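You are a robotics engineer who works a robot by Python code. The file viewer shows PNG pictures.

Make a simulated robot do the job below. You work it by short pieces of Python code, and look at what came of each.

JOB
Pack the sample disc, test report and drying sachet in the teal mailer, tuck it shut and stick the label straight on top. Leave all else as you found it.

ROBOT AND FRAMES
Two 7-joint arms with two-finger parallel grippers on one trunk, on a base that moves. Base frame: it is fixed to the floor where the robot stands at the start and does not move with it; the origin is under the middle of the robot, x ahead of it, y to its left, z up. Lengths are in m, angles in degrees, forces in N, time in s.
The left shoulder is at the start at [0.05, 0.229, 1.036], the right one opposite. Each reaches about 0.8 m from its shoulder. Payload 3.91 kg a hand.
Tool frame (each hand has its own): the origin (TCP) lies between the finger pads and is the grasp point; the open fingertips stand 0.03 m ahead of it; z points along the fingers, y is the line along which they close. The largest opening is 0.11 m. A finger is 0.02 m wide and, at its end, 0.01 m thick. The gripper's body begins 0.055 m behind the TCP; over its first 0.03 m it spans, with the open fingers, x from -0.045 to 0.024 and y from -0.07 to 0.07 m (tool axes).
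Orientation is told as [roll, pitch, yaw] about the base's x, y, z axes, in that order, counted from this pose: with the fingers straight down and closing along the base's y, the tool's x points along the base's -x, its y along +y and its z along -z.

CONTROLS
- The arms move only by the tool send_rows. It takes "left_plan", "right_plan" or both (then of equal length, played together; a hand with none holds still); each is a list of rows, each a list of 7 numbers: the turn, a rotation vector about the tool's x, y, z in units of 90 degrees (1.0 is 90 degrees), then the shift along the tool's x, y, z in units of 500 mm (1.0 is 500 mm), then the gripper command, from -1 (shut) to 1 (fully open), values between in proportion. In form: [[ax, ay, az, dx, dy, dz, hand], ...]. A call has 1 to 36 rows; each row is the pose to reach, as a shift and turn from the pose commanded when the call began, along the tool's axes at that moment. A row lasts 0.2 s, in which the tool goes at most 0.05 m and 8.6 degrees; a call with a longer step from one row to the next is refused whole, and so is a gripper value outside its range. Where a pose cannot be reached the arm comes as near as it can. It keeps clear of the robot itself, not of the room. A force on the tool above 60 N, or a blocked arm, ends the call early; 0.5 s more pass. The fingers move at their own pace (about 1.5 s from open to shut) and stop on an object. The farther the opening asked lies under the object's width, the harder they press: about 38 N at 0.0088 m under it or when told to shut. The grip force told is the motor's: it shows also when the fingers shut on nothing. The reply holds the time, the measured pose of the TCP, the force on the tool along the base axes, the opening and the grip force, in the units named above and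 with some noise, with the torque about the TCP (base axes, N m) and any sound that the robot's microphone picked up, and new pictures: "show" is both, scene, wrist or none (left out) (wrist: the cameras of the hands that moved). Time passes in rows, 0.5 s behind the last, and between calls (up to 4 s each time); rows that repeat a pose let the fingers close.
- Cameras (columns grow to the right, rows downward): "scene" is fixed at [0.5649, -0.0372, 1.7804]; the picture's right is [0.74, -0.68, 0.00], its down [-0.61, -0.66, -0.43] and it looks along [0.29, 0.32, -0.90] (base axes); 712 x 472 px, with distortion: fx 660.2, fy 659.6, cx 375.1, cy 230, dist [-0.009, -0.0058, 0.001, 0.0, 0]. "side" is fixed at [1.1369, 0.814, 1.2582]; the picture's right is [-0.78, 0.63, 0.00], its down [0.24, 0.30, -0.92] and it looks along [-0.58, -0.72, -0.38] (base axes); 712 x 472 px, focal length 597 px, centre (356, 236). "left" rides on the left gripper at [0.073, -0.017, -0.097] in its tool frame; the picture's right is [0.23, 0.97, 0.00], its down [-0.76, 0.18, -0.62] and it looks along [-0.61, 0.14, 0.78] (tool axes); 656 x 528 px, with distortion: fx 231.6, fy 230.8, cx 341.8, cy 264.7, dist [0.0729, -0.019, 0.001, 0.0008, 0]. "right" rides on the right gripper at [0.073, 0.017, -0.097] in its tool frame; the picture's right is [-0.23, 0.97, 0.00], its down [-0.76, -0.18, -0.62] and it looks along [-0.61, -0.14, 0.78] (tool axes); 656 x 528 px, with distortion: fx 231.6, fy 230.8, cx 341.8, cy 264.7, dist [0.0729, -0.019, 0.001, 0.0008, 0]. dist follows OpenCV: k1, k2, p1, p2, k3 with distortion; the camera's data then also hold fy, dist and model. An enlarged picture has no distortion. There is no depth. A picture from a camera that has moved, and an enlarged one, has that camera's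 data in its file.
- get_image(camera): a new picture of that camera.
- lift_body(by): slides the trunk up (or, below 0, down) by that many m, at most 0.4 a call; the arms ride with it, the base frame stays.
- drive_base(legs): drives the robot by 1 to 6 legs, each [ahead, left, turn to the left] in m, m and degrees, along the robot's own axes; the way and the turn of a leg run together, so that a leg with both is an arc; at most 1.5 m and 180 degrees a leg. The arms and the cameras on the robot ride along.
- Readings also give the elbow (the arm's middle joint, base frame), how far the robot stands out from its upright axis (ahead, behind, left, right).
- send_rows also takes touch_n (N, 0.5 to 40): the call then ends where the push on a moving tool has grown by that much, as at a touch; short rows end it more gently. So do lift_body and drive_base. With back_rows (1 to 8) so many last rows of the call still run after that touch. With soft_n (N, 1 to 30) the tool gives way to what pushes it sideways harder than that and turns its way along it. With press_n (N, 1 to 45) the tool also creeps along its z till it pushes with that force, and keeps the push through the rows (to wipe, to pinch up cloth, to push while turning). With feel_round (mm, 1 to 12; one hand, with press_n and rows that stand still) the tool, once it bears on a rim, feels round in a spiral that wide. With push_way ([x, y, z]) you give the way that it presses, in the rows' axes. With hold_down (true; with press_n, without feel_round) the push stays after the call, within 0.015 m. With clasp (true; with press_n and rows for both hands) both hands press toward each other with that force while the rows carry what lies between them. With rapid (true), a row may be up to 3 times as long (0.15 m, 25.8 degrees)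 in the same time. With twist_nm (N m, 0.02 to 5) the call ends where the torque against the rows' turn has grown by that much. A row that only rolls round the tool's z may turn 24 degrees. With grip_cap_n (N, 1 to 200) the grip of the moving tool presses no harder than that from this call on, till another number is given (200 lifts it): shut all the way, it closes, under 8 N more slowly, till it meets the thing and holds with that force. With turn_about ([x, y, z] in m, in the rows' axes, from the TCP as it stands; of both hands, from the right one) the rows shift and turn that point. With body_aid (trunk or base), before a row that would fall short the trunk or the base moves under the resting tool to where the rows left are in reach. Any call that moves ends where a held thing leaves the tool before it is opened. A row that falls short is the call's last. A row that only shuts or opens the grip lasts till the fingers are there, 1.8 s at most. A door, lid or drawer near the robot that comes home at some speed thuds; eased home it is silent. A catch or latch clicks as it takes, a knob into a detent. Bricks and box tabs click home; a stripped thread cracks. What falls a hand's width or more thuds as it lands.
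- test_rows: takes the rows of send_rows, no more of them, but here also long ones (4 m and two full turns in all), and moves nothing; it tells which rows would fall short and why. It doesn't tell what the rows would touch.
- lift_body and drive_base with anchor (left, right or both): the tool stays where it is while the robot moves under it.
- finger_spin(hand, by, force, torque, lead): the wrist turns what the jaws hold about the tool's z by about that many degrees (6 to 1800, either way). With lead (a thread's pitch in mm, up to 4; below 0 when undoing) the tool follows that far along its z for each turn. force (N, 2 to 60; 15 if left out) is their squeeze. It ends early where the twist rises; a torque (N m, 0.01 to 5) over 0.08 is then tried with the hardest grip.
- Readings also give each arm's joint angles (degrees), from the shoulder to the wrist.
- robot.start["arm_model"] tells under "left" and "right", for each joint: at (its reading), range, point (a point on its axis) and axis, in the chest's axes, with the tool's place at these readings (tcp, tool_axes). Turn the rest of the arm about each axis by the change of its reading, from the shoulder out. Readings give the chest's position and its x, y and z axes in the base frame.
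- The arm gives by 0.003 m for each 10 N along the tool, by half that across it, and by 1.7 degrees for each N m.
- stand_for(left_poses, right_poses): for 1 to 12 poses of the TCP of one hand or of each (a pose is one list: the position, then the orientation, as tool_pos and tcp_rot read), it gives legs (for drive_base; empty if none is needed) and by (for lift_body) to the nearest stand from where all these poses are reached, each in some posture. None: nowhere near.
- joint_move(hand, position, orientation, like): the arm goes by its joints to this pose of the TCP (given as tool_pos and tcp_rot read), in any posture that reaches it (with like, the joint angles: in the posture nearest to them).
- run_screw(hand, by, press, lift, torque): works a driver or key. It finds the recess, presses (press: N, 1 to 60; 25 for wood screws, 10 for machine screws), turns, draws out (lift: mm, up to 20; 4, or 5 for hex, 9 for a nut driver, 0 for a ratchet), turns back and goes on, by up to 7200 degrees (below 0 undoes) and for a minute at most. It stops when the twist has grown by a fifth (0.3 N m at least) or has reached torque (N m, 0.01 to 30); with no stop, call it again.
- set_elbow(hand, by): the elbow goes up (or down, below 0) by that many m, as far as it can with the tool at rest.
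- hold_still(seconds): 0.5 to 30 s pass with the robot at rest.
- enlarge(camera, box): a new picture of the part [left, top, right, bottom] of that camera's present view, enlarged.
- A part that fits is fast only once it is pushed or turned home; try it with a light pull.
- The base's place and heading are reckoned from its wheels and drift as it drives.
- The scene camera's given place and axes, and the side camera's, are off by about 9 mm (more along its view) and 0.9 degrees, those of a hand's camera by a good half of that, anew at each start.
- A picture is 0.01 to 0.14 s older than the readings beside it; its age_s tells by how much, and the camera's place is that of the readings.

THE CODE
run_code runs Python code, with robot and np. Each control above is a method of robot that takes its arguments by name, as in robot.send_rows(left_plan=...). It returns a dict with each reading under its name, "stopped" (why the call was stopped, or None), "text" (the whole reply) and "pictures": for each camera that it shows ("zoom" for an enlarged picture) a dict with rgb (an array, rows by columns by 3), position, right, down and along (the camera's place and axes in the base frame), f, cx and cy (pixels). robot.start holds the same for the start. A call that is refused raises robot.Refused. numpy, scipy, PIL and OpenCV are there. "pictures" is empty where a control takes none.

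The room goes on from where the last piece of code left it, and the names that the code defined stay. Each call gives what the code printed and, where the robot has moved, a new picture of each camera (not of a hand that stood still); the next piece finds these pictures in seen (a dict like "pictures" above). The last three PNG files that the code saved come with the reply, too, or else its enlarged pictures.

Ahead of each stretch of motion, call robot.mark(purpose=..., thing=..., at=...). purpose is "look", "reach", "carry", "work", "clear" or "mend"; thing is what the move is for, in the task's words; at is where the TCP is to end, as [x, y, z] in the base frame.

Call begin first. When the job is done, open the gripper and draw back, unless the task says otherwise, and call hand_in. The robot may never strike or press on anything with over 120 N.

Request:
begin()

```text
The code runs in /workdir/runs/start0.
time: 0.0
left_tool_pos: [0.3312, 0.3051, 0.9998]
left_tcp_rot: [-0.1, 0.0, 0.0]
left_wrist_force: [0.2, -0.2, 0.1]
left_wrist_torque: [-0.01, 0.03, 0.0]
left_width: 0.11
left_grip_force: 0.1
left_joint angles: [95.6, 71.2, -63.9, 122.0, 109.6, -115.2, 55.6]
left_elbow: [0.1665, 0.5206, 1.0552]
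right_tool_pos: [0.4148, 0.0339, 1.0048]
right_tcp_rot: [0.0, 0.0, 0.0]
right_wrist_force: [-0.1, 0.5, -0.2]
right_wrist_torque: [-0.02, 0.0, 0.01]
right_width: 0.1099
right_grip_force: 0.0
right_joint angles: [97.6, 5.5, -69.8, 84.9, -83.8, 111.4, -98.0]
right_elbow: [0.359, -0.2409, 1.0828]
trunk travel left (down, up): [-0.256, 0.247]
robot x, y, heading: [0.0003, 0.0007, 0.1]
stands out: [0.46, 0.295, 0.584, 0.303]
chest position: [0.0004, -0.0013, 1.0363]
chest axes: [[1.0, 0.0, 0.0], [0.0, 1.0, 0.0], [0.0, 0.0, 1.0]]
at 0 s; pictures: scene, right, left, side
```

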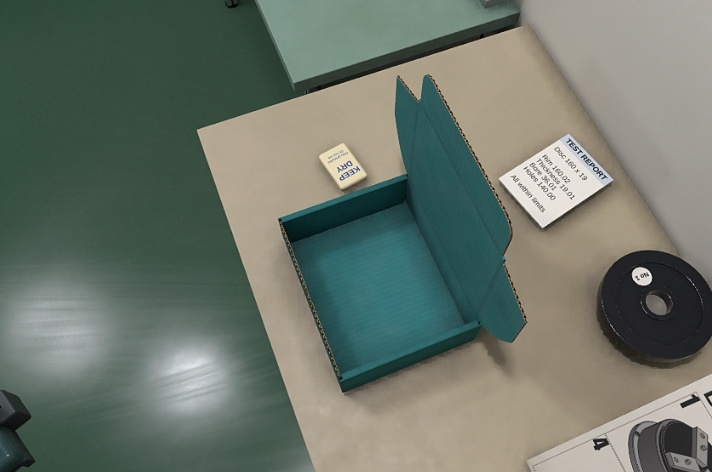

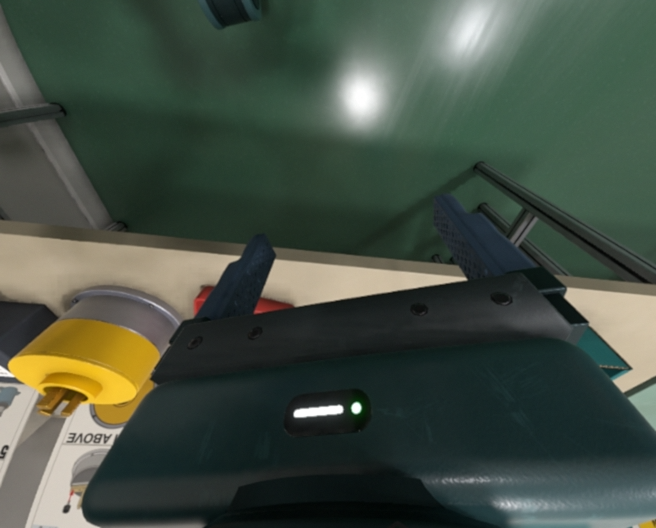

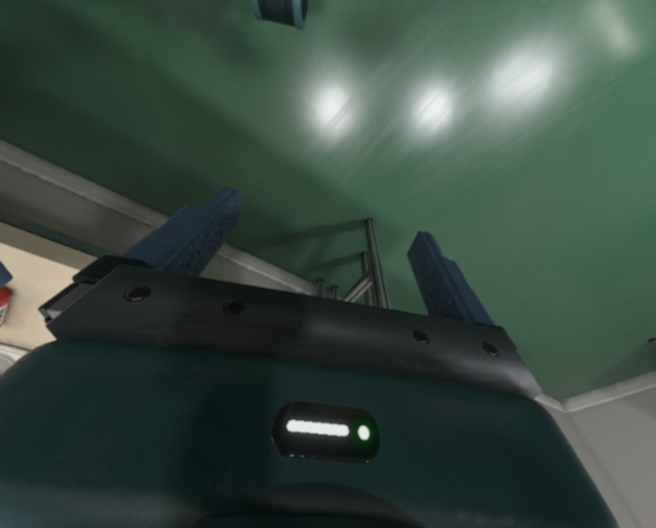

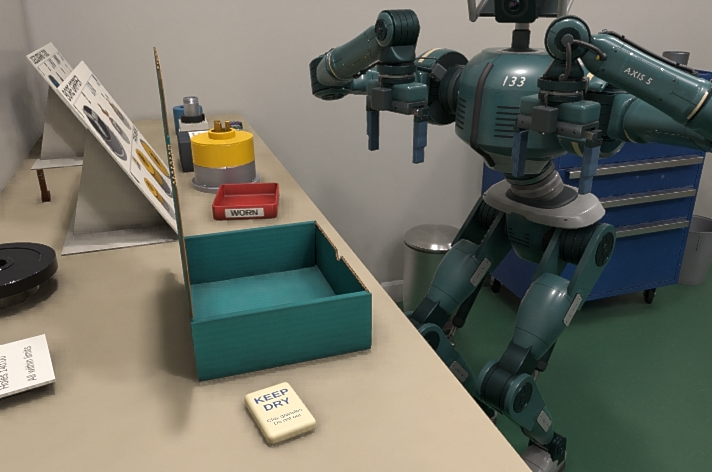

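```python
import numpy as np, cv2
from PIL import Image
s=robot.start
print(s.keys())
for k,v in s['pictures'].items():
    print(k,{a:b for a,b in v.items() if a!='rgb'})
print(s['arm_model'])
def save(rgb,name,scale=1):
    im=Image.fromarray(np.asarray(rgb).astype(np.uint8))
    if scale!=1: im=im.resize((int(im.width*scale),int(im.height*scale)),Image.LANCZOS)
    im.save(name)
save(s['pictures']['scene']['rgb'],'a.png',2)
save(s['pictures']['side']['rgb'],'b.png',2)
```

```text
dict_keys(['stopped', 'text', 'time', 'left_tool_pos', 'left_tcp_rot', 'left_wrist_force', 'left_wrist_torque', 'left_width', 'left_grip_force', 'left_joint angles', 'left_elbow', 'right_tool_pos', 'right_tcp_rot', 'right_wrist_force', 'right_wrist_torque', 'right_width', 'right_grip_force', 'right_joint angles', 'right_elbow', 'trunk travel left (down, up)', 'robot x, y, heading', 'stands out', 'chest position', 'chest axes', 'pictures', 'arm_model'])
scene {'position': array([ 0.5649, -0.0372,  1.7804]), 'right': array([ 0.7367, -0.6762,  0.    ]), 'down': array([-0.609 , -0.6634, -0.4347]), 'along': array([ 0.294 ,  0.3202, -0.9006]), 'f': 660.2, 'cx': 375.1, 'cy': 230.0, 'fy': 659.6, 'dist': array([-0.009 , -0.0058,  0.001 ,  0.    ,  0.    ]), 'model': 'radial', 'age_s': 0.032}
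right {'position': array([0.3436, 0.0514, 1.1026]), 'right': array([ 0.2285,  0.9735, -0.0024]), 'down': array([ 0.7616, -0.1773,  0.6234]), 'along': array([ 0.6064, -0.1443, -0.782 ]), 'f': 231.6, 'cx': 341.8, 'cy': 264.7, 'fy': 230.8, 'dist': array([ 0.0729, -0.019 ,  0.001 ,  0.0008,  0.    ]), 'model': 'radial', 'age_s': 0.034}
left {'position': array([0.2587, 0.2905, 1.0961]), 'right': array([-2.276e-01,  9.737e-01,  5.000e-04]), 'down': array([0.761 , 0.1775, 0.624 ]), 'along': array([ 0.6075,  0.1424, -0.7815]), 'f': 231.6, 'cx': 341.8, 'cy': 264.7, 'fy': 230.8, 'dist': array([ 0.0729, -0.019 ,  0.001 ,  0.0008,  0.    ]), 'model': 'radial', 'age_s': 0.043}
side {'position': array([1.1369, 0.814 , 1.2582]), 'right': array([-0.7806,  0.6251,  0.    ]), 'down': array([ 0.2395,  0.299 , -0.9237]), 'along': array([-0.5774, -0.721 , -0.3831]), 'f': 596.9, 'cx': 356.0, 'cy': 236.0, 'age_s': 0.039}
{'left': {'at': [95.64, 71.21, -63.91, 121.99, 109.56, -115.17, 55.62], 'range': [[-66.0, 170.0], [-23.0, 147.0], [-147.0, 147.0], [2.0, 144.0], [-164.0, 164.0], [-115.0, 115.0], [-172.0, 172.0]], 'point': [[0.05, 0.1646, 0.0], [0.05, 0.229, 0.0], [0.0798, 0.317, 0.0029], [0.1654, 0.5167, 0.0202], [0.2284, 0.458, 0.0671], [0.3327, 0.3056, 0.1539], [0.3327, 0.3056, 0.0989]], 'axis': [[0.0, -1.0, 0.0], [-0.0983, 0.0, 0.9952], [-0.3205, -0.9467, -0.0317], [0.5026, -0.1416, -0.8529], [-0.5112, 0.7469, -0.4252], [-0.8252, -0.5648, 0.0], [0.0, 0.0, 1.0]], 'slides': [False, False, False, False, False, False, False], 'tcp': [0.3327, 0.3056, -0.0361], 'tool_axes': [[-1.0, 0.0, 0.0], [0.0, 1.0, 0.0], [0.0, 0.0, -1.0]]}, 'right': {'at': [97.59, 5.45, -69.8, 84.95, -83.84, 111.36, -97.99], 'range': [[-66.0, 170.0], [-23.0, 147.0], [-147.0, 147.0], [2.0, 144.0], [-164.0, 164.0], [-115.0, 115.0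], [-172.0, 172.0]], 'point': [[0.05, -0.1646, 0.0], [0.05, -0.229, 0.0], [0.1418, -0.2378, 0.0122], [0.3567, -0.2398, 0.0479], [0.3888, -0.1548, 0.0848], [0.4152, 0.0334, 0.1591], [0.4152, 0.0334, 0.1041]], 'axis': [[0.0, -1.0, 0.0], [0.1321, 0.0, -0.9912], [0.9868, -0.095, 0.1315], [-0.1565, -0.3438, 0.9259], [0.1295, 0.9222, 0.3643], [-0.9903, 0.139, 0.0], [0.0, 0.0001, -1.0]], 'slides': [False, False, False, False, False, False, False], 'tcp': [0.4152, 0.0334, -0.0309], 'tool_axes': [[-1.0, 0.0, 0.0], [0.0, 1.0, 0.0001], [0.0, 0.0001, -1.0]]}}
at 0 s; pictures: a.png, b.png
```

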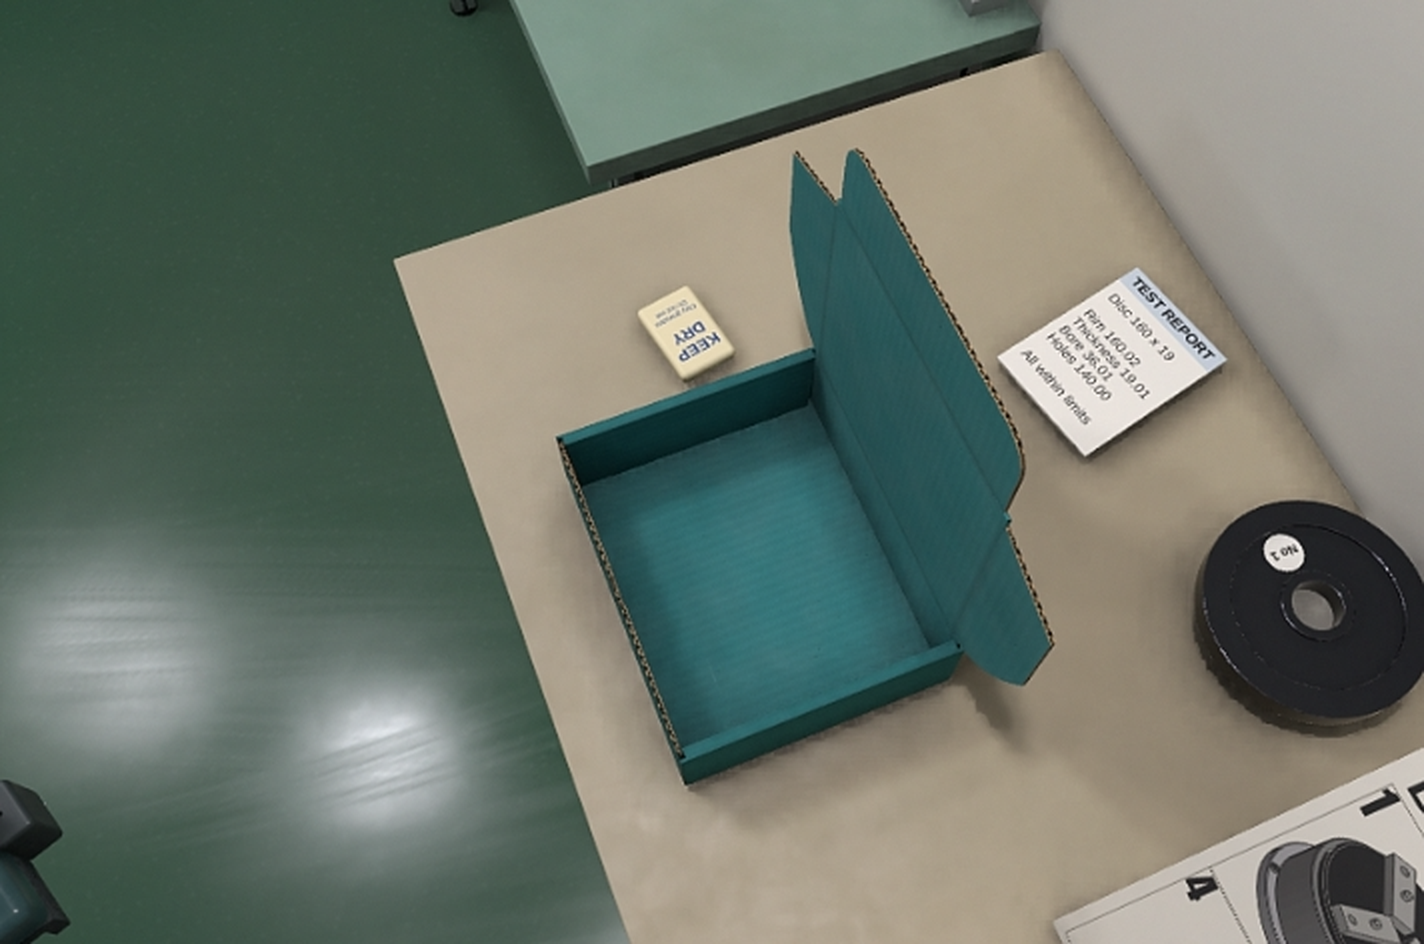

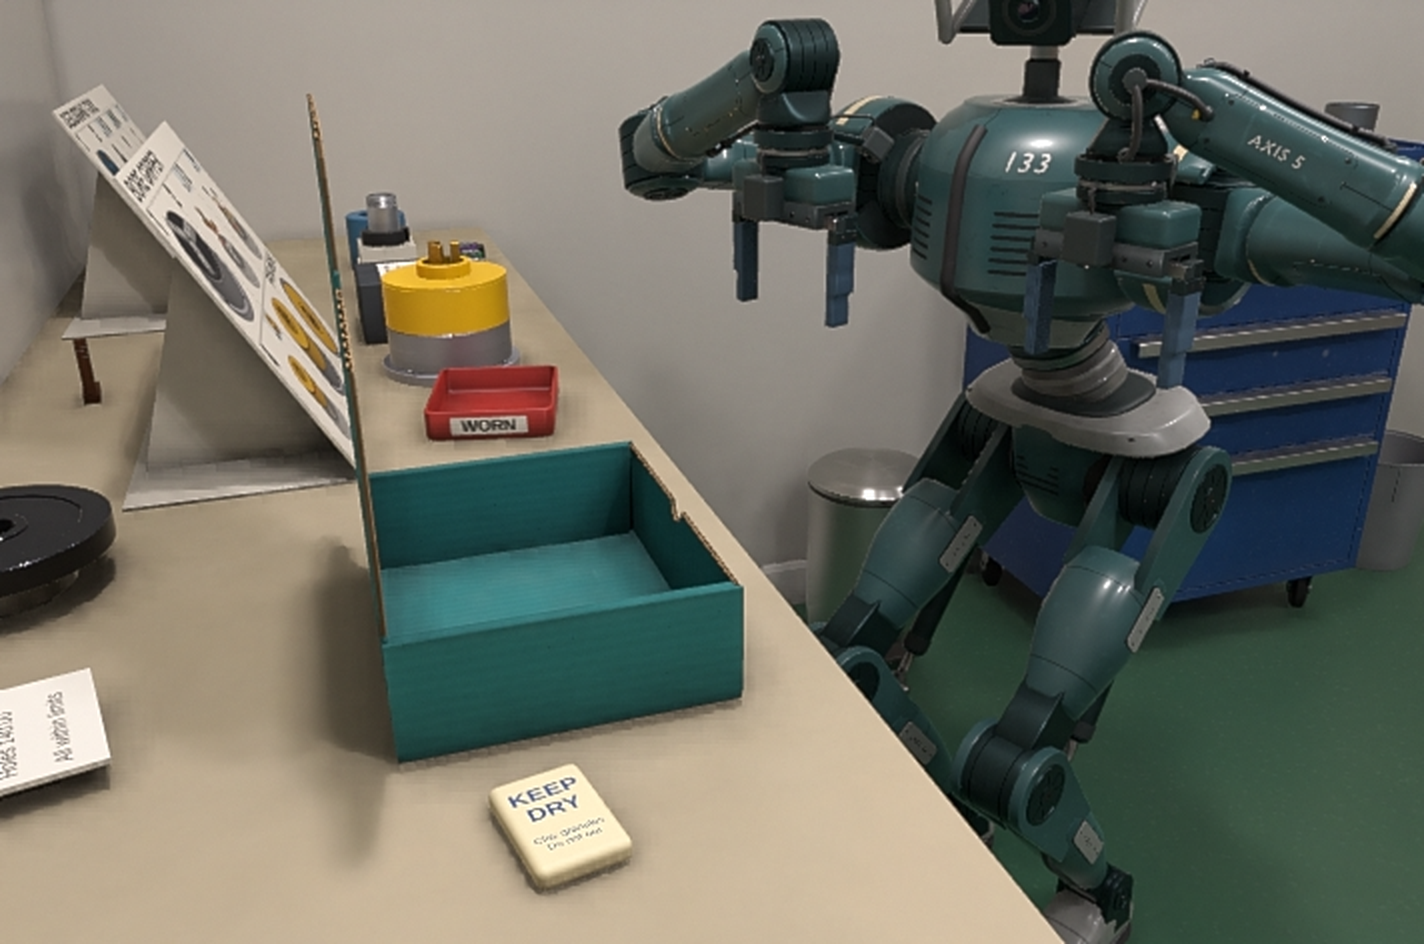

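```python
def zoom(cam,box,name):
    r=robot.enlarge(camera=cam,box=box)
    p=r['pictures']['zoom']; save(p['rgb'],name); print(name,p['rgb'].shape,{a:b for a,b in p.items() if a!='rgb'})
    return p
z1=zoom('side',[150,80,300,230],'a.png')
z2=zoom('right',[0,230,300,528],'b.png')
z3=zoom('left',[0,200,160,400],'c.png')
```

```text
a.png (472, 712, 3) {'position': array([1.1369, 0.814 , 1.2582]), 'right': array([-0.7806,  0.6251,  0.    ]), 'down': array([ 0.2395,  0.299 , -0.9237]), 'along': array([-0.5774, -0.721 , -0.3831]), 'f': 1878.4, 'cx': 768.2, 'cy': 490.9, 'age_s': 0.039}
b.png (527, 656, 3) {'position': array([0.3436, 0.0514, 1.1026]), 'right': array([ 0.2285,  0.9735, -0.0024]), 'down': array([ 0.7616, -0.1773,  0.6234]), 'along': array([ 0.6064, -0.1443, -0.782 ]), 'f': 422.8, 'cx': 611.7, 'cy': 63.3, 'age_s': 0.034}
c.png (527, 656, 3) {'position': array([0.2587, 0.2905, 1.0961]), 'right': array([-2.276e-01,  9.737e-01,  5.000e-04]), 'down': array([0.761 , 0.1775, 0.624 ]), 'along': array([ 0.6075,  0.1424, -0.7815]), 'f': 636.1, 'cx': 920.2, 'cy': 172.3, 'age_s': 0.043}
at 0 s; pictures: a.png, b.png, c.png
```

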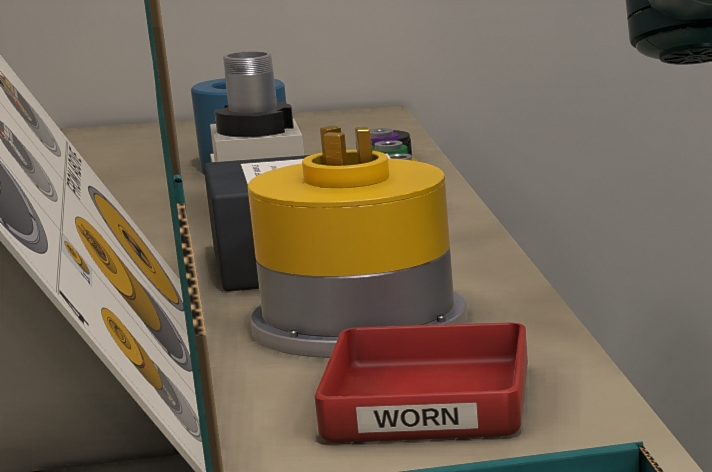

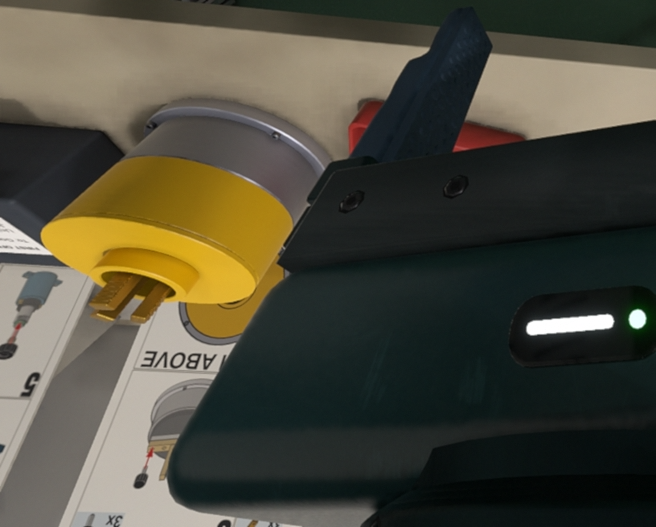

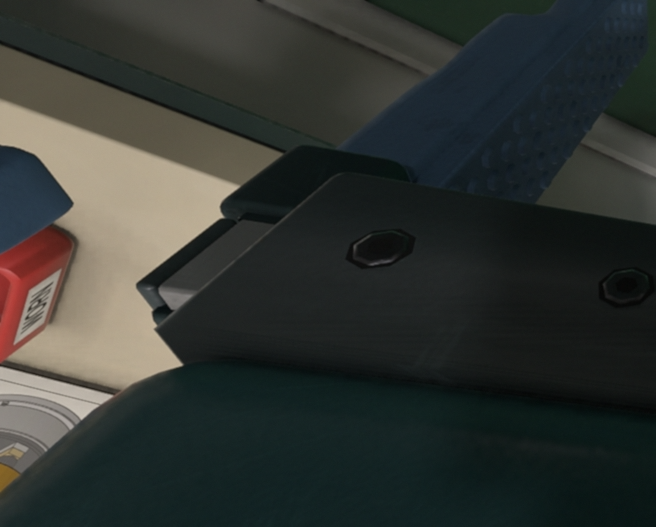

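```python
z1=zoom('side',[165,105,235,175],'a.png')
z2=zoom('right',[0,290,90,400],'b.png')
z3=zoom('scene',[570,230,712,390],'c.png')
```

```text
a.png (472, 712, 3) {'position': array([1.1369, 0.814 , 1.2582]), 'right': array([-0.7806,  0.6251,  0.    ]), 'down': array([ 0.2395,  0.299 , -0.9237]), 'along': array([-0.5774, -0.721 , -0.3831]), 'f': 4025.0, 'cx': 1407.9, 'cy': 883.3, 'age_s': 0.039}
b.png (527, 656, 3) {'position': array([0.3436, 0.0514, 1.1026]), 'right': array([ 0.2285,  0.9735, -0.0024]), 'down': array([ 0.7616, -0.1773,  0.6234]), 'along': array([ 0.6064, -0.1443, -0.782 ]), 'f': 1173.6, 'cx': 1698.2, 'cy': -118.3, 'age_s': 0.034}
c.png (475, 712, 3) {'position': array([ 0.5649, -0.0372,  1.7804]), 'right': array([ 0.7367, -0.6762,  0.    ]), 'down': array([-0.609 , -0.6634, -0.4347]), 'along': array([ 0.294 ,  0.3202, -0.9006]), 'f': 1951.4, 'cx': -406.8, 'cy': 0.4, 'age_s': 0.032}
at 0 s; pictures: a.png, b.png, c.png
```

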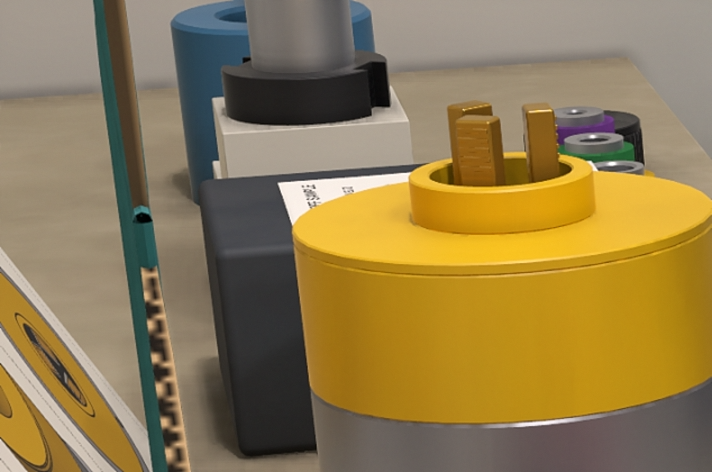

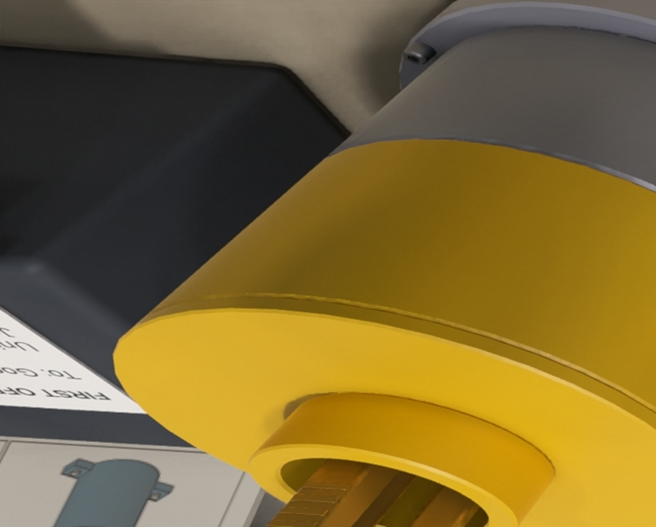

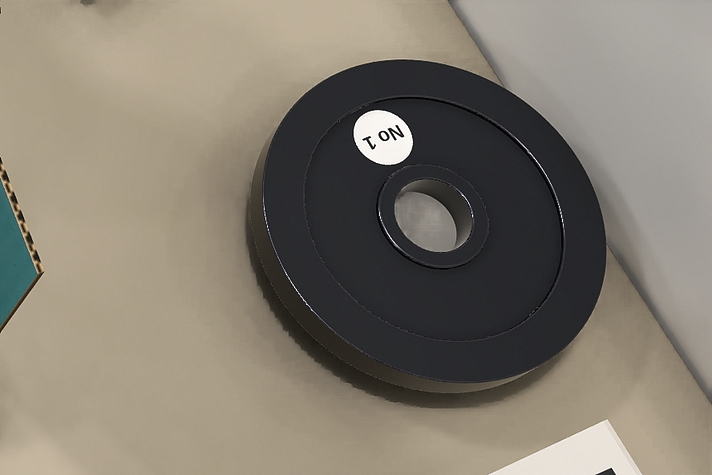

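```python
z1=zoom('side',[0,220,120,330],'a.png')
z2=zoom('side',[0,320,120,410],'b.png')
z3=zoom('scene',[480,120,630,240],'c.png')
```

```text
a.png (472, 712, 3) {'position': array([1.1369, 0.814 , 1.2582]), 'right': array([-0.7806,  0.6251,  0.    ]), 'down': array([ 0.2395,  0.299 , -0.9237]), 'along': array([-0.5774, -0.721 , -0.3831]), 'f': 2561.4, 'cx': 1527.6, 'cy': 68.7, 'age_s': 0.039}
b.png (472, 712, 3) {'position': array([1.1369, 0.814 , 1.2582]), 'right': array([-0.7806,  0.6251,  0.    ]), 'down': array([ 0.2395,  0.299 , -0.9237]), 'along': array([-0.5774, -0.721 , -0.3831]), 'f': 3130.6, 'cx': 1867.0, 'cy': -440.5, 'age_s': 0.039}
c.png (475, 712, 3) {'position': array([ 0.5649, -0.0372,  1.7804]), 'right': array([ 0.7367, -0.6762,  0.    ]), 'down': array([-0.609 , -0.6634, -0.4347]), 'along': array([ 0.294 ,  0.3202, -0.9006]), 'f': 2601.8, 'cx': -354.3, 'cy': 435.3, 'age_s': 0.032}
at 0 s; pictures: a.png, b.png, c.png
```

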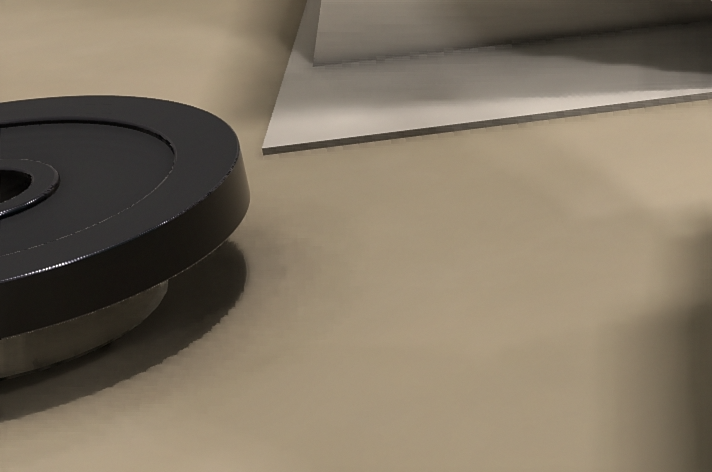

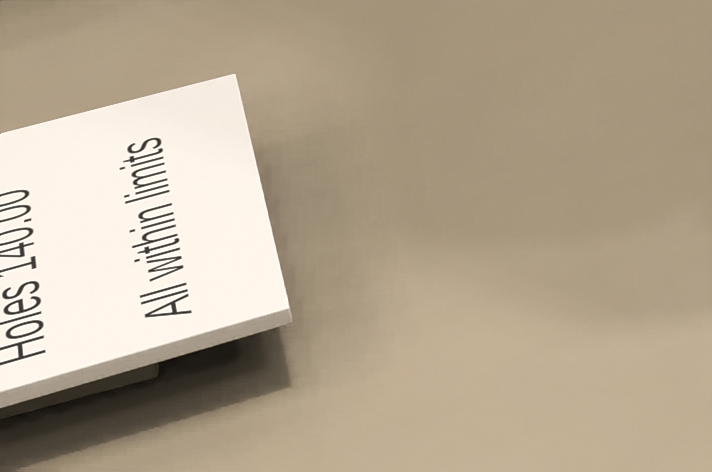

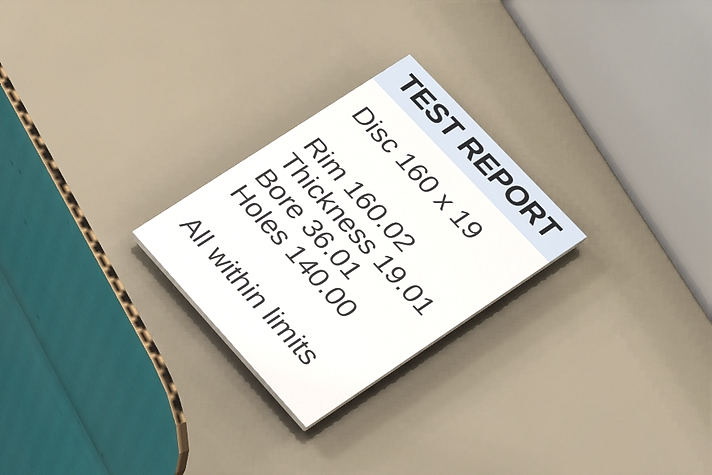

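```python
zb1=zoom('scene',[260,170,520,400],'a.png')
zb2=zoom('scene',[360,60,560,360],'b.png')
zb3=zoom('side',[160,200,390,400],'c.png')
```

```text
a.png (475, 712, 3) {'position': array([ 0.5649, -0.0372,  1.7804]), 'right': array([ 0.7367, -0.6762,  0.    ]), 'down': array([-0.609 , -0.6634, -0.4347]), 'along': array([ 0.294 ,  0.3202, -0.9006]), 'f': 1361.1, 'cx': 325.1, 'cy': 123.8, 'age_s': 0.032}
b.png (475, 712, 3) {'position': array([ 0.5649, -0.0372,  1.7804]), 'right': array([ 0.7367, -0.6762,  0.    ]), 'down': array([-0.609 , -0.6634, -0.4347]), 'along': array([ 0.294 ,  0.3202, -0.9006]), 'f': 1042.1, 'cx': 221.6, 'cy': 269.1, 'age_s': 0.032}
c.png (472, 712, 3) {'position': array([1.1369, 0.814 , 1.2582]), 'right': array([-0.7806,  0.6251,  0.    ]), 'down': array([ 0.2395,  0.299 , -0.9237]), 'along': array([-0.5774, -0.721 , -0.3831]), 'f': 1408.8, 'cx': 547.2, 'cy': 85.0, 'age_s': 0.039}
at 0 s; pictures: a.png, b.png, c.png
```

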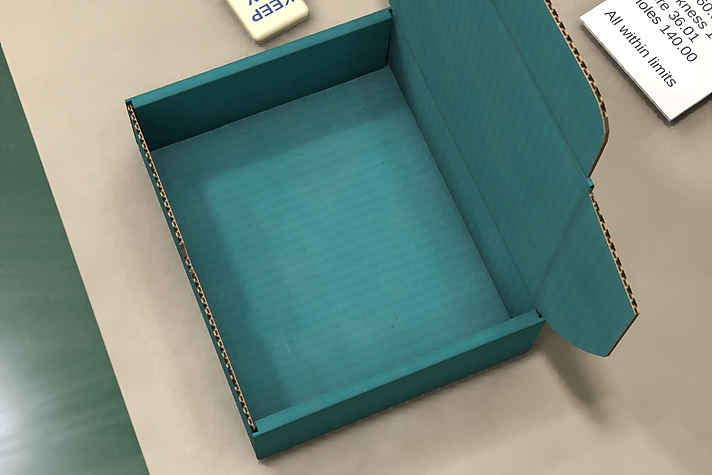

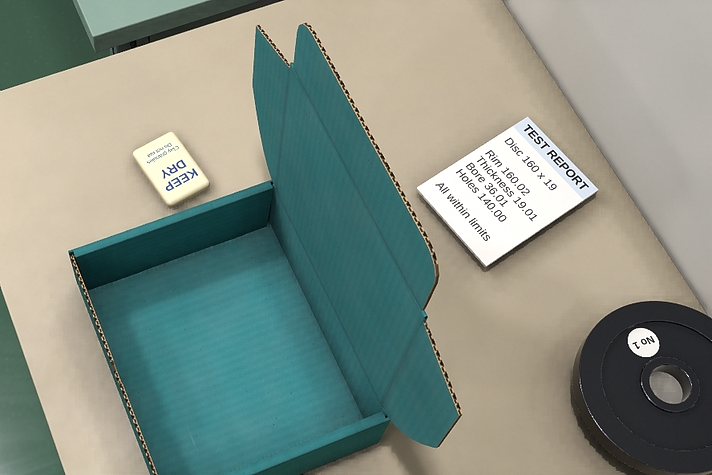

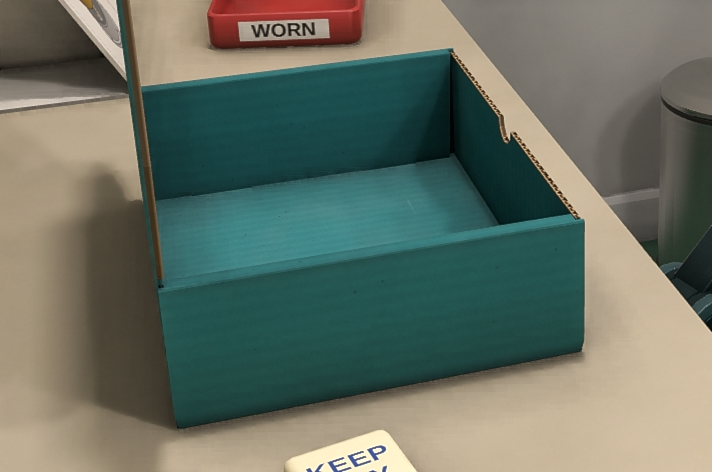

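```python
from scipy.spatial.transform import Rotation as Rot
from scipy.optimize import least_squares
np.set_printoptions(precision=4,suppress=True,linewidth=160)
def ray(p,u,v):
    fx=p['f'];fy=p.get('fy',fx)
    if 'dist' in p and p['dist'] is not None:
        K=np.array([[fx,0,p['cx']],[0,fy,p['cy']],[0,0,1.]])
        xy=cv2.undistortPointsIter(np.array([[[u,v]]],float),K,np.array(p['dist'],float),None,None,(3,100,1e-9))[0,0]
    else: xy=np.array([(u-p['cx'])/fx,(v-p['cy'])/fy])
    d=np.array(p['right'])*xy[0]+np.array(p['down'])*xy[1]+np.array(p['along'])
    return np.array(p['position'],float),d/np.linalg.norm(d)
def proj(p,X):
    X=np.atleast_2d(X)-np.array(p['position'])
    c=np.stack([X@np.array(p['right']),X@np.array(p['down']),X@np.array(p['along'])],1)
    x=c[:,0]/c[:,2];y=c[:,1]/c[:,2]
    if 'dist' in p and p['dist'] is not None:
        k1,k2,p1,p2,k3=p['dist'];r2=x*x+y*y;k=1+k1*r2+k2*r2**2+k3*r2**3
        x,y=x*k+2*p1*x*y+p2*(r2+2*x*x),y*k+p1*(r2+2*y*y)+2*p2*x*y
    return np.stack([p['f']*x+p['cx'],p.get('fy',p['f'])*y+p['cy']],1)
def tri(*obs):
    A=np.zeros((3,3));b=np.zeros(3);rs=[ray(*o) for o in obs]
    for o,d in rs:
        M=np.eye(3)-np.outer(d,d);A+=M;b+=M@o
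    X=np.linalg.solve(A,b)
    return X,[float(np.linalg.norm(np.cross(X-o,d))) for o,d in rs]
def onz(p,u,v,z):
    o,d=ray(p,u,v);return o+d*(z-o[2])/d[2]
SC=s['pictures']['scene'];SD=s['pictures']['side']
for n,a,b in [('FL top',(125.5,101),(585,220)),('FR top',(252,436),(451,48.5)),('BL top',(390,8),(159,291)),]:
    print(n,tri((zb1,*a),(zb3,*b)))
print('FL bottom', ray(zb3,582,351))
for k,bx in enumerate([[270,205,310,245],[325,360,365,400],[455,300,495,345]]):
    globals()['zc%d'%k]=zoom('scene',bx,'abc'[k]+'.png')
```

```text
FL top (array([0.7506, 0.3644, 0.9436]), [0.002558084065975751, 0.0025580840659758007])
FR top (array([0.6642, 0.1325, 0.9401]), [0.003493379797708364, 0.003493379797708402])
BL top (array([0.9361, 0.2966, 0.9419]), [0.0014221925854887706, 0.001422192585488412])
FL bottom (array([1.1369, 0.814 , 1.2582]), array([-0.5417, -0.6376, -0.5477]))
a.png (475, 712, 3) {'position': array([ 0.5649, -0.0372,  1.7804]), 'right': array([ 0.7367, -0.6762,  0.    ]), 'down': array([-0.609 , -0.6634, -0.4347]), 'along': array([ 0.294 ,  0.3202, -0.9006]), 'f': 7822.1, 'cx': 1364.3, 'cy': 296.8, 'age_s': 0.032}
b.png (475, 712, 3) {'position': array([ 0.5649, -0.0372,  1.7804]), 'right': array([ 0.7367, -0.6762,  0.    ]), 'down': array([-0.609 , -0.6634, -0.4347]), 'along': array([ 0.294 ,  0.3202, -0.9006]), 'f': 7822.1, 'cx': 712.4, 'cy': -1541.2, 'age_s': 0.032}
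c.png (475, 712, 3) {'position': array([ 0.5649, -0.0372,  1.7804]), 'right': array([ 0.7367, -0.6762,  0.    ]), 'down': array([-0.609 , -0.6634, -0.4347]), 'along': array([ 0.294 ,  0.3202, -0.9006]), 'f': 6962.9, 'cx': -697.7, 'cy': -739.0, 'age_s': 0.032}
at 0 s; pictures: a.png, b.png, c.png
```

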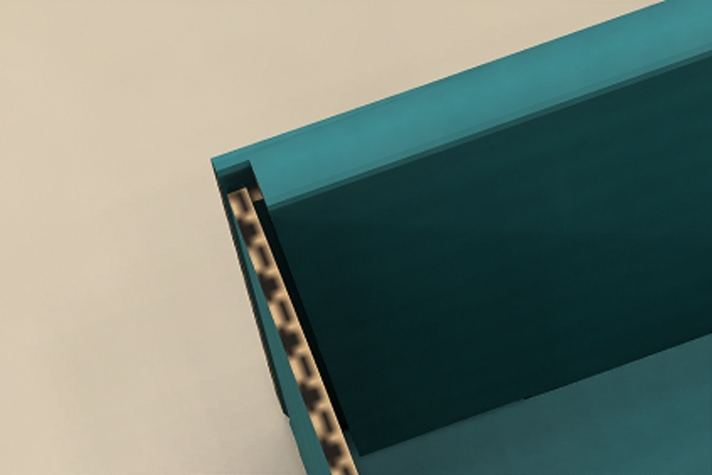

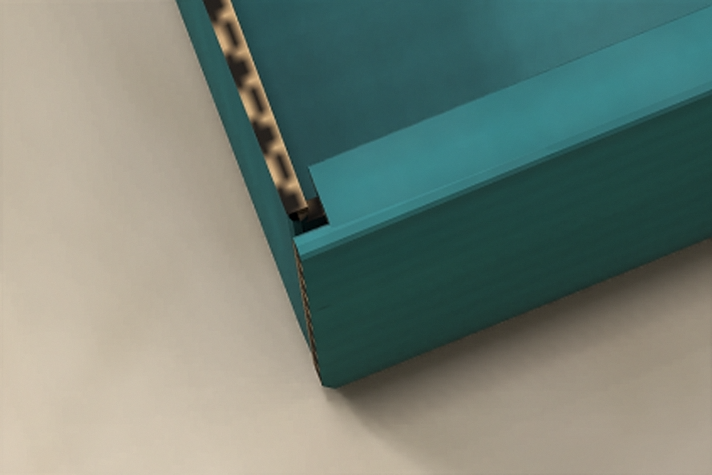

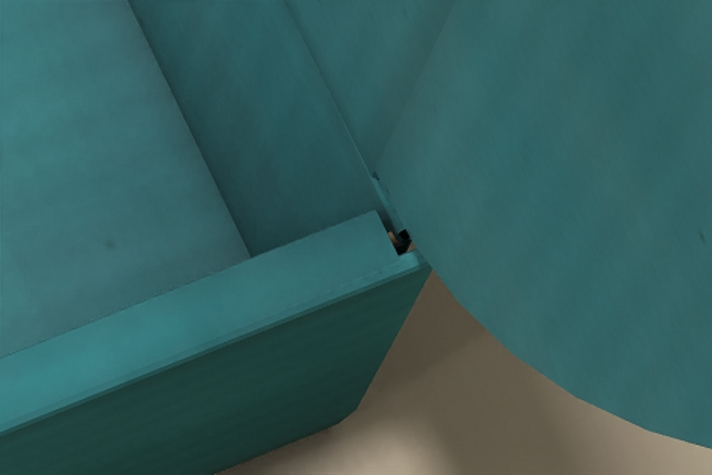

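```python
zc3=zoom('scene',[380,65,460,125],'a.png')
zc4=zoom('scene',[380,130,440,215],'b.png')
zc5=zoom('scene',[470,210,545,350],'c.png')
```

```text
a.png (475, 712, 3) {'position': array([ 0.5649, -0.0372,  1.7804]), 'right': array([ 0.7367, -0.6762,  0.    ]), 'down': array([-0.609 , -0.6634, -0.4347]), 'along': array([ 0.294 ,  0.3202, -0.9006]), 'f': 5207.4, 'cx': 1.3, 'cy': 1304.2, 'age_s': 0.032}
b.png (475, 712, 3) {'position': array([ 0.5649, -0.0372,  1.7804]), 'right': array([ 0.7367, -0.6762,  0.    ]), 'down': array([-0.609 , -0.6634, -0.4347]), 'along': array([ 0.294 ,  0.3202, -0.9006]), 'f': 3680.1, 'cx': 161.3, 'cy': 558.2, 'age_s': 0.032}
c.png (475, 712, 3) {'position': array([ 0.5649, -0.0372,  1.7804]), 'right': array([ 0.7367, -0.6762,  0.    ]), 'down': array([-0.609 , -0.6634, -0.4347]), 'along': array([ 0.294 ,  0.3202, -0.9006]), 'f': 2234.9, 'cx': -92.5, 'cy': 68.0, 'age_s': 0.032}
at 0 s; pictures: a.png, b.png, c.png
```

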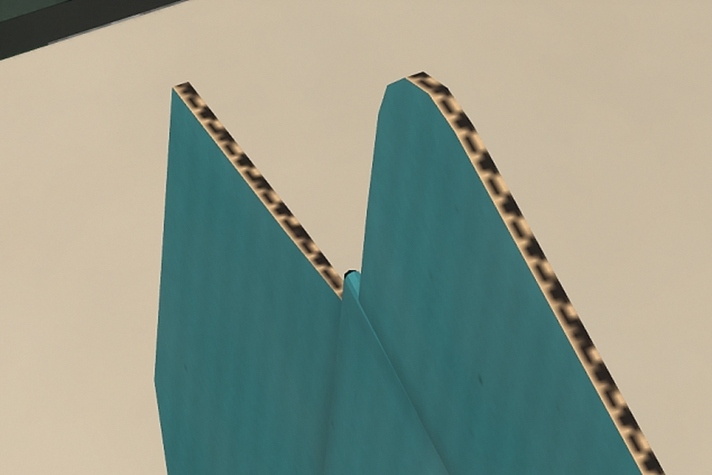

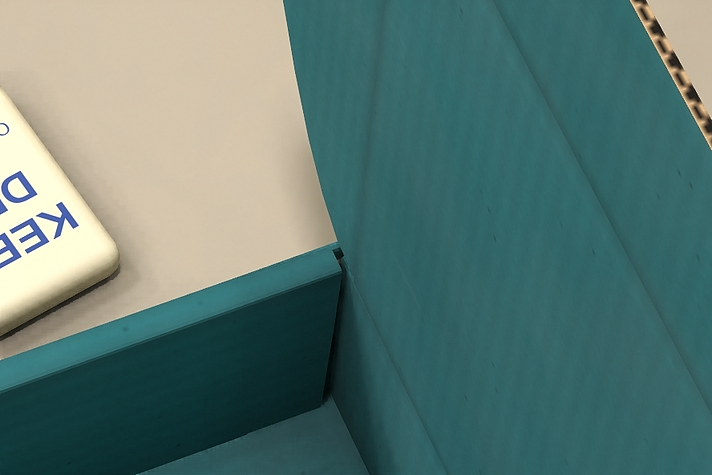

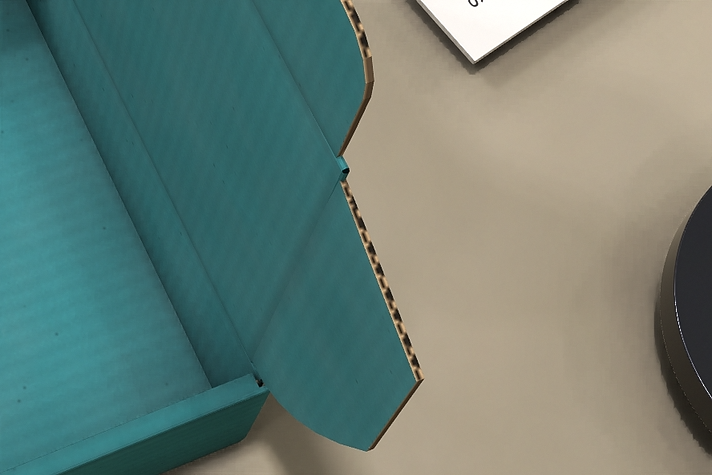

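```python
zd0=zoom('side',[300,210,390,360],'a.png')
zd1=zoom('side',[130,35,220,235],'b.png')
zd2=zoom('side',[170,300,330,455],'c.png')
```

```text
a.png (472, 712, 3) {'position': array([1.1369, 0.814 , 1.2582]), 'right': array([-0.7806,  0.6251,  0.    ]), 'down': array([ 0.2395,  0.299 , -0.9237]), 'along': array([-0.5774, -0.721 , -0.3831]), 'f': 1878.4, 'cx': 390.6, 'cy': 81.8, 'age_s': 0.039}
b.png (472, 712, 3) {'position': array([1.1369, 0.814 , 1.2582]), 'right': array([-0.7806,  0.6251,  0.    ]), 'down': array([ 0.2395,  0.299 , -0.9237]), 'along': array([-0.5774, -0.721 , -0.3831]), 'f': 1408.8, 'cx': 783.2, 'cy': 474.4, 'age_s': 0.039}
c.png (472, 712, 3) {'position': array([1.1369, 0.814 , 1.2582]), 'right': array([-0.7806,  0.6251,  0.    ]), 'down': array([ 0.2395,  0.299 , -0.9237]), 'along': array([-0.5774, -0.721 , -0.3831]), 'f': 1817.8, 'cx': 678.8, 'cy': -194.9, 'age_s': 0.039}
at 0 s; pictures: a.png, b.png, c.png
```

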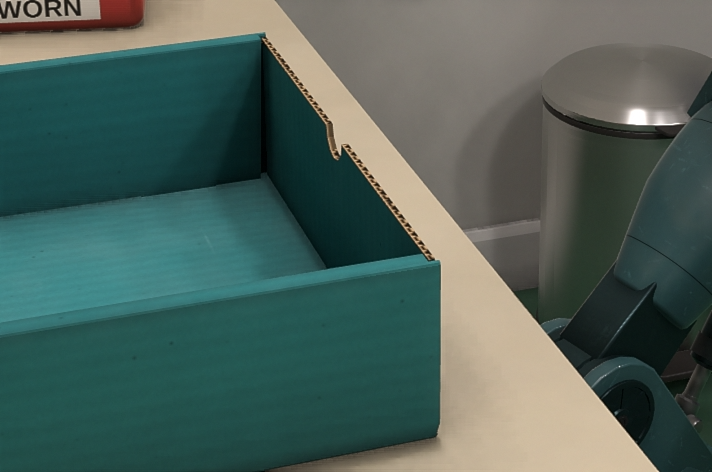

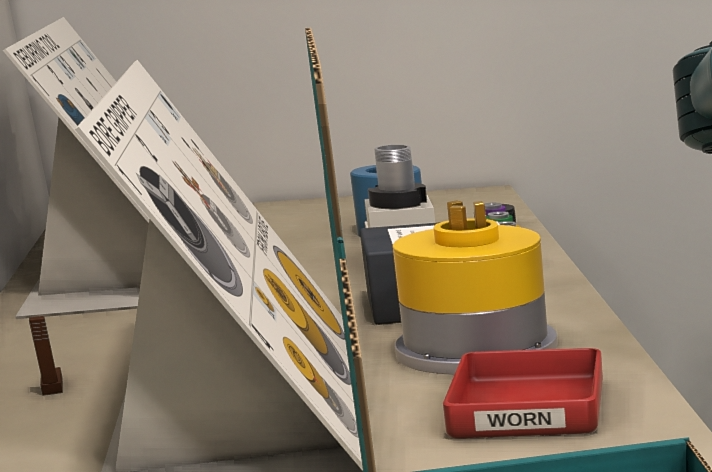

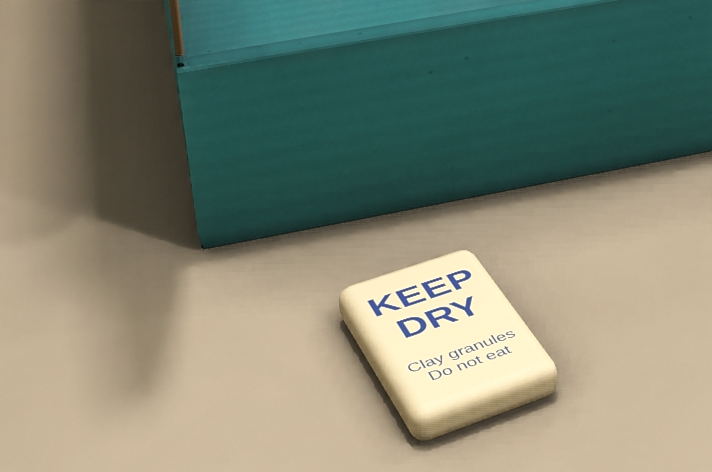

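```python
ze0=zoom('scene',[305,130,385,200],'a.png')
ze1=zoom('side',[350,70,450,175],'b.png')
ze2=zoom('side',[500,100,620,205],'c.png')
```

```text
a.png (475, 712, 3) {'position': array([ 0.5649, -0.0372,  1.7804]), 'right': array([ 0.7367, -0.6762,  0.    ]), 'down': array([-0.609 , -0.6634, -0.4347]), 'along': array([ 0.294 ,  0.3202, -0.9006]), 'f': 4467.1, 'cx': 559.8, 'cy': 677.6, 'age_s': 0.032}
b.png (472, 712, 3) {'position': array([1.1369, 0.814 , 1.2582]), 'right': array([-0.7806,  0.6251,  0.    ]), 'down': array([ 0.2395,  0.299 , -0.9237]), 'along': array([-0.5774, -0.721 , -0.3831]), 'f': 2683.4, 'cx': 158.2, 'cy': 746.2, 'age_s': 0.039}
c.png (472, 712, 3) {'position': array([1.1369, 0.814 , 1.2582]), 'right': array([-0.7806,  0.6251,  0.    ]), 'down': array([ 0.2395,  0.299 , -0.9237]), 'along': array([-0.5774, -0.721 , -0.3831]), 'f': 2683.4, 'cx': -561.0, 'cy': 611.4, 'age_s': 0.039}
at 0 s; pictures: a.png, b.png, c.png
```

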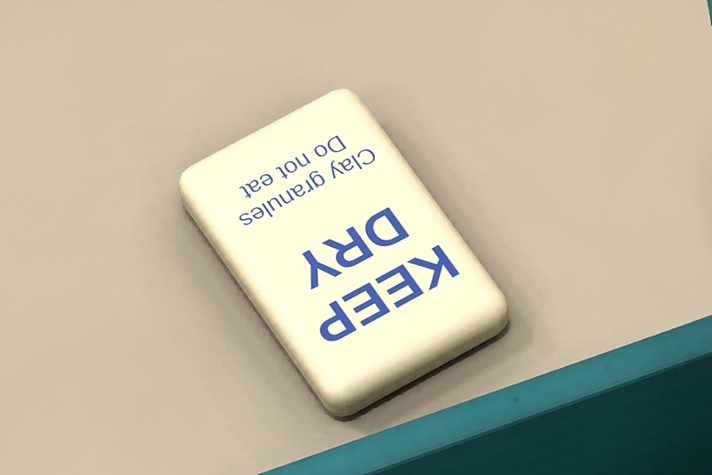

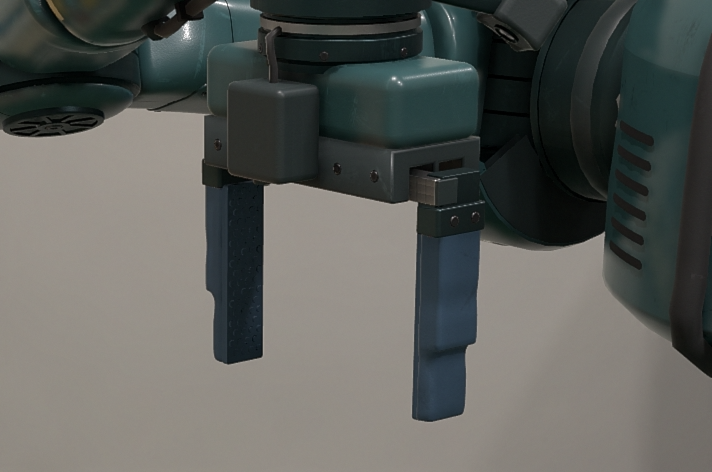

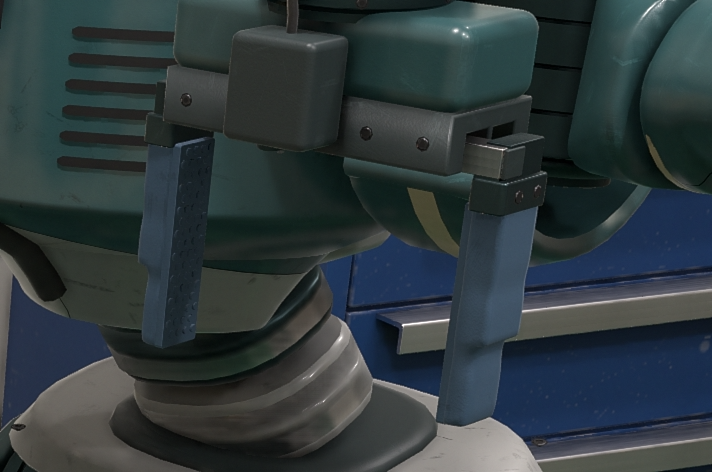

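```python
def corr(p,e):
    q=dict(p);R=Rot.from_rotvec(e[3:6]).as_matrix()
    q['position']=np.array(p['position'])+e[:3]
    for k in('right','down','along'):q[k]=R@np.array(p[k])
    return q
def boxpt(b,u,v,w):
    # b: cx,cy,yaw,ztab,D,W,H ; u in(-1 front,1 back), v (1 left), w (0,1)
    c,sn=np.cos(b[2]),np.sin(b[2])
    return np.array([b[0]+c*u*b[4]/2-sn*v*b[5]/2,b[1]+sn*u*b[4]/2+c*v*b[5]/2,b[3]+w*b[6]])
boxobs=[('sc',zc0,(211,158),(-1,1,1)),('sc',zc1,(299,254),(-1,-1,1)),('sc',zc1,(326,389),(-1,-1,0)),('sc',zc2,(431,262),(1,-1,1)),('sc',zc2,(353,419),(1,-1,0)),('sc',zc4,(338,241),(1,1,1)),
('sd',zd0,(440,262),(-1,1,1)),('sd',zd0,(438,437),(-1,1,0)),('sd',zd0,(263,33),(-1,-1,1)),('sd',zd2,(177,72),(1,1,1)),('sd',zd2,(202,249),(1,1,0))]
pairs=[((ze0,(458,274)),(zd2,(368,301))),((ze0,(303,252)),(zd2,(473,300))),((ze0,(241,187)),(zd2,(511,352))),((z3,(133,232)),(z2,(288,308))),((z3,(305,426)),(z2,(235,74)))]
known=[('sd',ze1,(227,363),[0.4248,-0.0211,0.9748]),('sd',ze1,(262,357),[0.4048,-0.0211,0.9748]),('sd',ze1,(413,418),[0.4248,0.0889,0.9748]),
('sd',ze2,(162,348),[0.3412,0.2501,0.9698]),('sd',ze2,(195,339),[0.3212,0.2501,0.9698]),('sd',ze2,(437,421),[0.3412,0.3601,0.9698])]
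def res(x):
    E={'sc':x[:6],'sd':x[6:12]};b=x[12:19];P=x[19:].reshape(-1,3);r=[]
    for e in E.values(): r+=list(e[:3]/0.006)+list(e[3:]/np.radians(0.55))
    def rp(c,p,uv,X): return list((proj(corr(p,E[c]),X)[0]-uv)/p['f']/0.0007)
    for c,p,uv,k in boxobs:r+=rp(c,p,uv,boxpt(b,*k))
    for (a,bb),X in zip(pairs,P): r+=rp('sc',a[0],a[1],X)+rp('sd',bb[0],bb[1],X)
    for c,p,uv,X in known:r+=rp(c,p,uv,np.array(X))
    r+=[(P[3,2]-P[4,2])/0.0005]
    return np.array(r)
x0=np.r_[np.zeros(12),0.8,0.215,-0.35,0.86,0.197,0.247,0.08,np.concatenate([tri((a[0],*a[1]),(b[0],*b[1]))[0] for a,b in pairs])]
o=least_squares(res,x0);x=o.x
cov=np.linalg.inv(o.jac.T@o.jac);sd=np.sqrt(np.diag(cov))
print(x[:6],x[6:12]);print(x[12:19],np.degrees(x[14]));print(sd[12:19]);print(x[19:].reshape(-1,3));print(o.fun.round(1))
ESC=x[:6].copy();ESD=x[6:12].copy();B=x[12:19].copy()
```

```text
[-0.0008 -0.0025 -0.005  -0.0087  0.0032 -0.0021] [ 0.0018  0.0017 -0.0011 -0.0041 -0.0041 -0.0064]
[ 0.7955  0.2049 -0.3586  0.8619  0.1998  0.2489  0.0735] -20.54768748419847
[0.0026 0.0038 0.0041 0.0028 0.0013 0.0015 0.0007]
[[0.9082 0.3638 0.8735]
 [0.8838 0.3906 0.878 ]
 [0.8861 0.4158 0.8739]
 [1.0564 0.2047 0.8775]
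 [1.0421 0.102  0.8775]]
[-0.1 -0.4 -0.8 -0.9  0.3 -0.2  0.3  0.3 -0.2 -0.4 -0.4 -0.7  0.1  0.6  0.1  0.1  0.3  0.9 -0.4 -0.9 -1.2  0.2  1.  -0.7 -0.4  1.3  0.5 -0.5 -0.2 -0.7  0.8
 -0.5 -1.   0.3  0.2 -0.   0.1  0.   0.1 -0.   0.1 -0.  -0.   0.  -0.   0.  -0.  -0.1 -0.  -0.1 -0.   0.1 -0.   0.1  0.   0.7  0.5 -0.2 -1.5  0.2  1.1 -0.
  1.4 -0.7 -1.4  0.  -0.1]
at 0 s; pictures: none, as the robot has not moved
```

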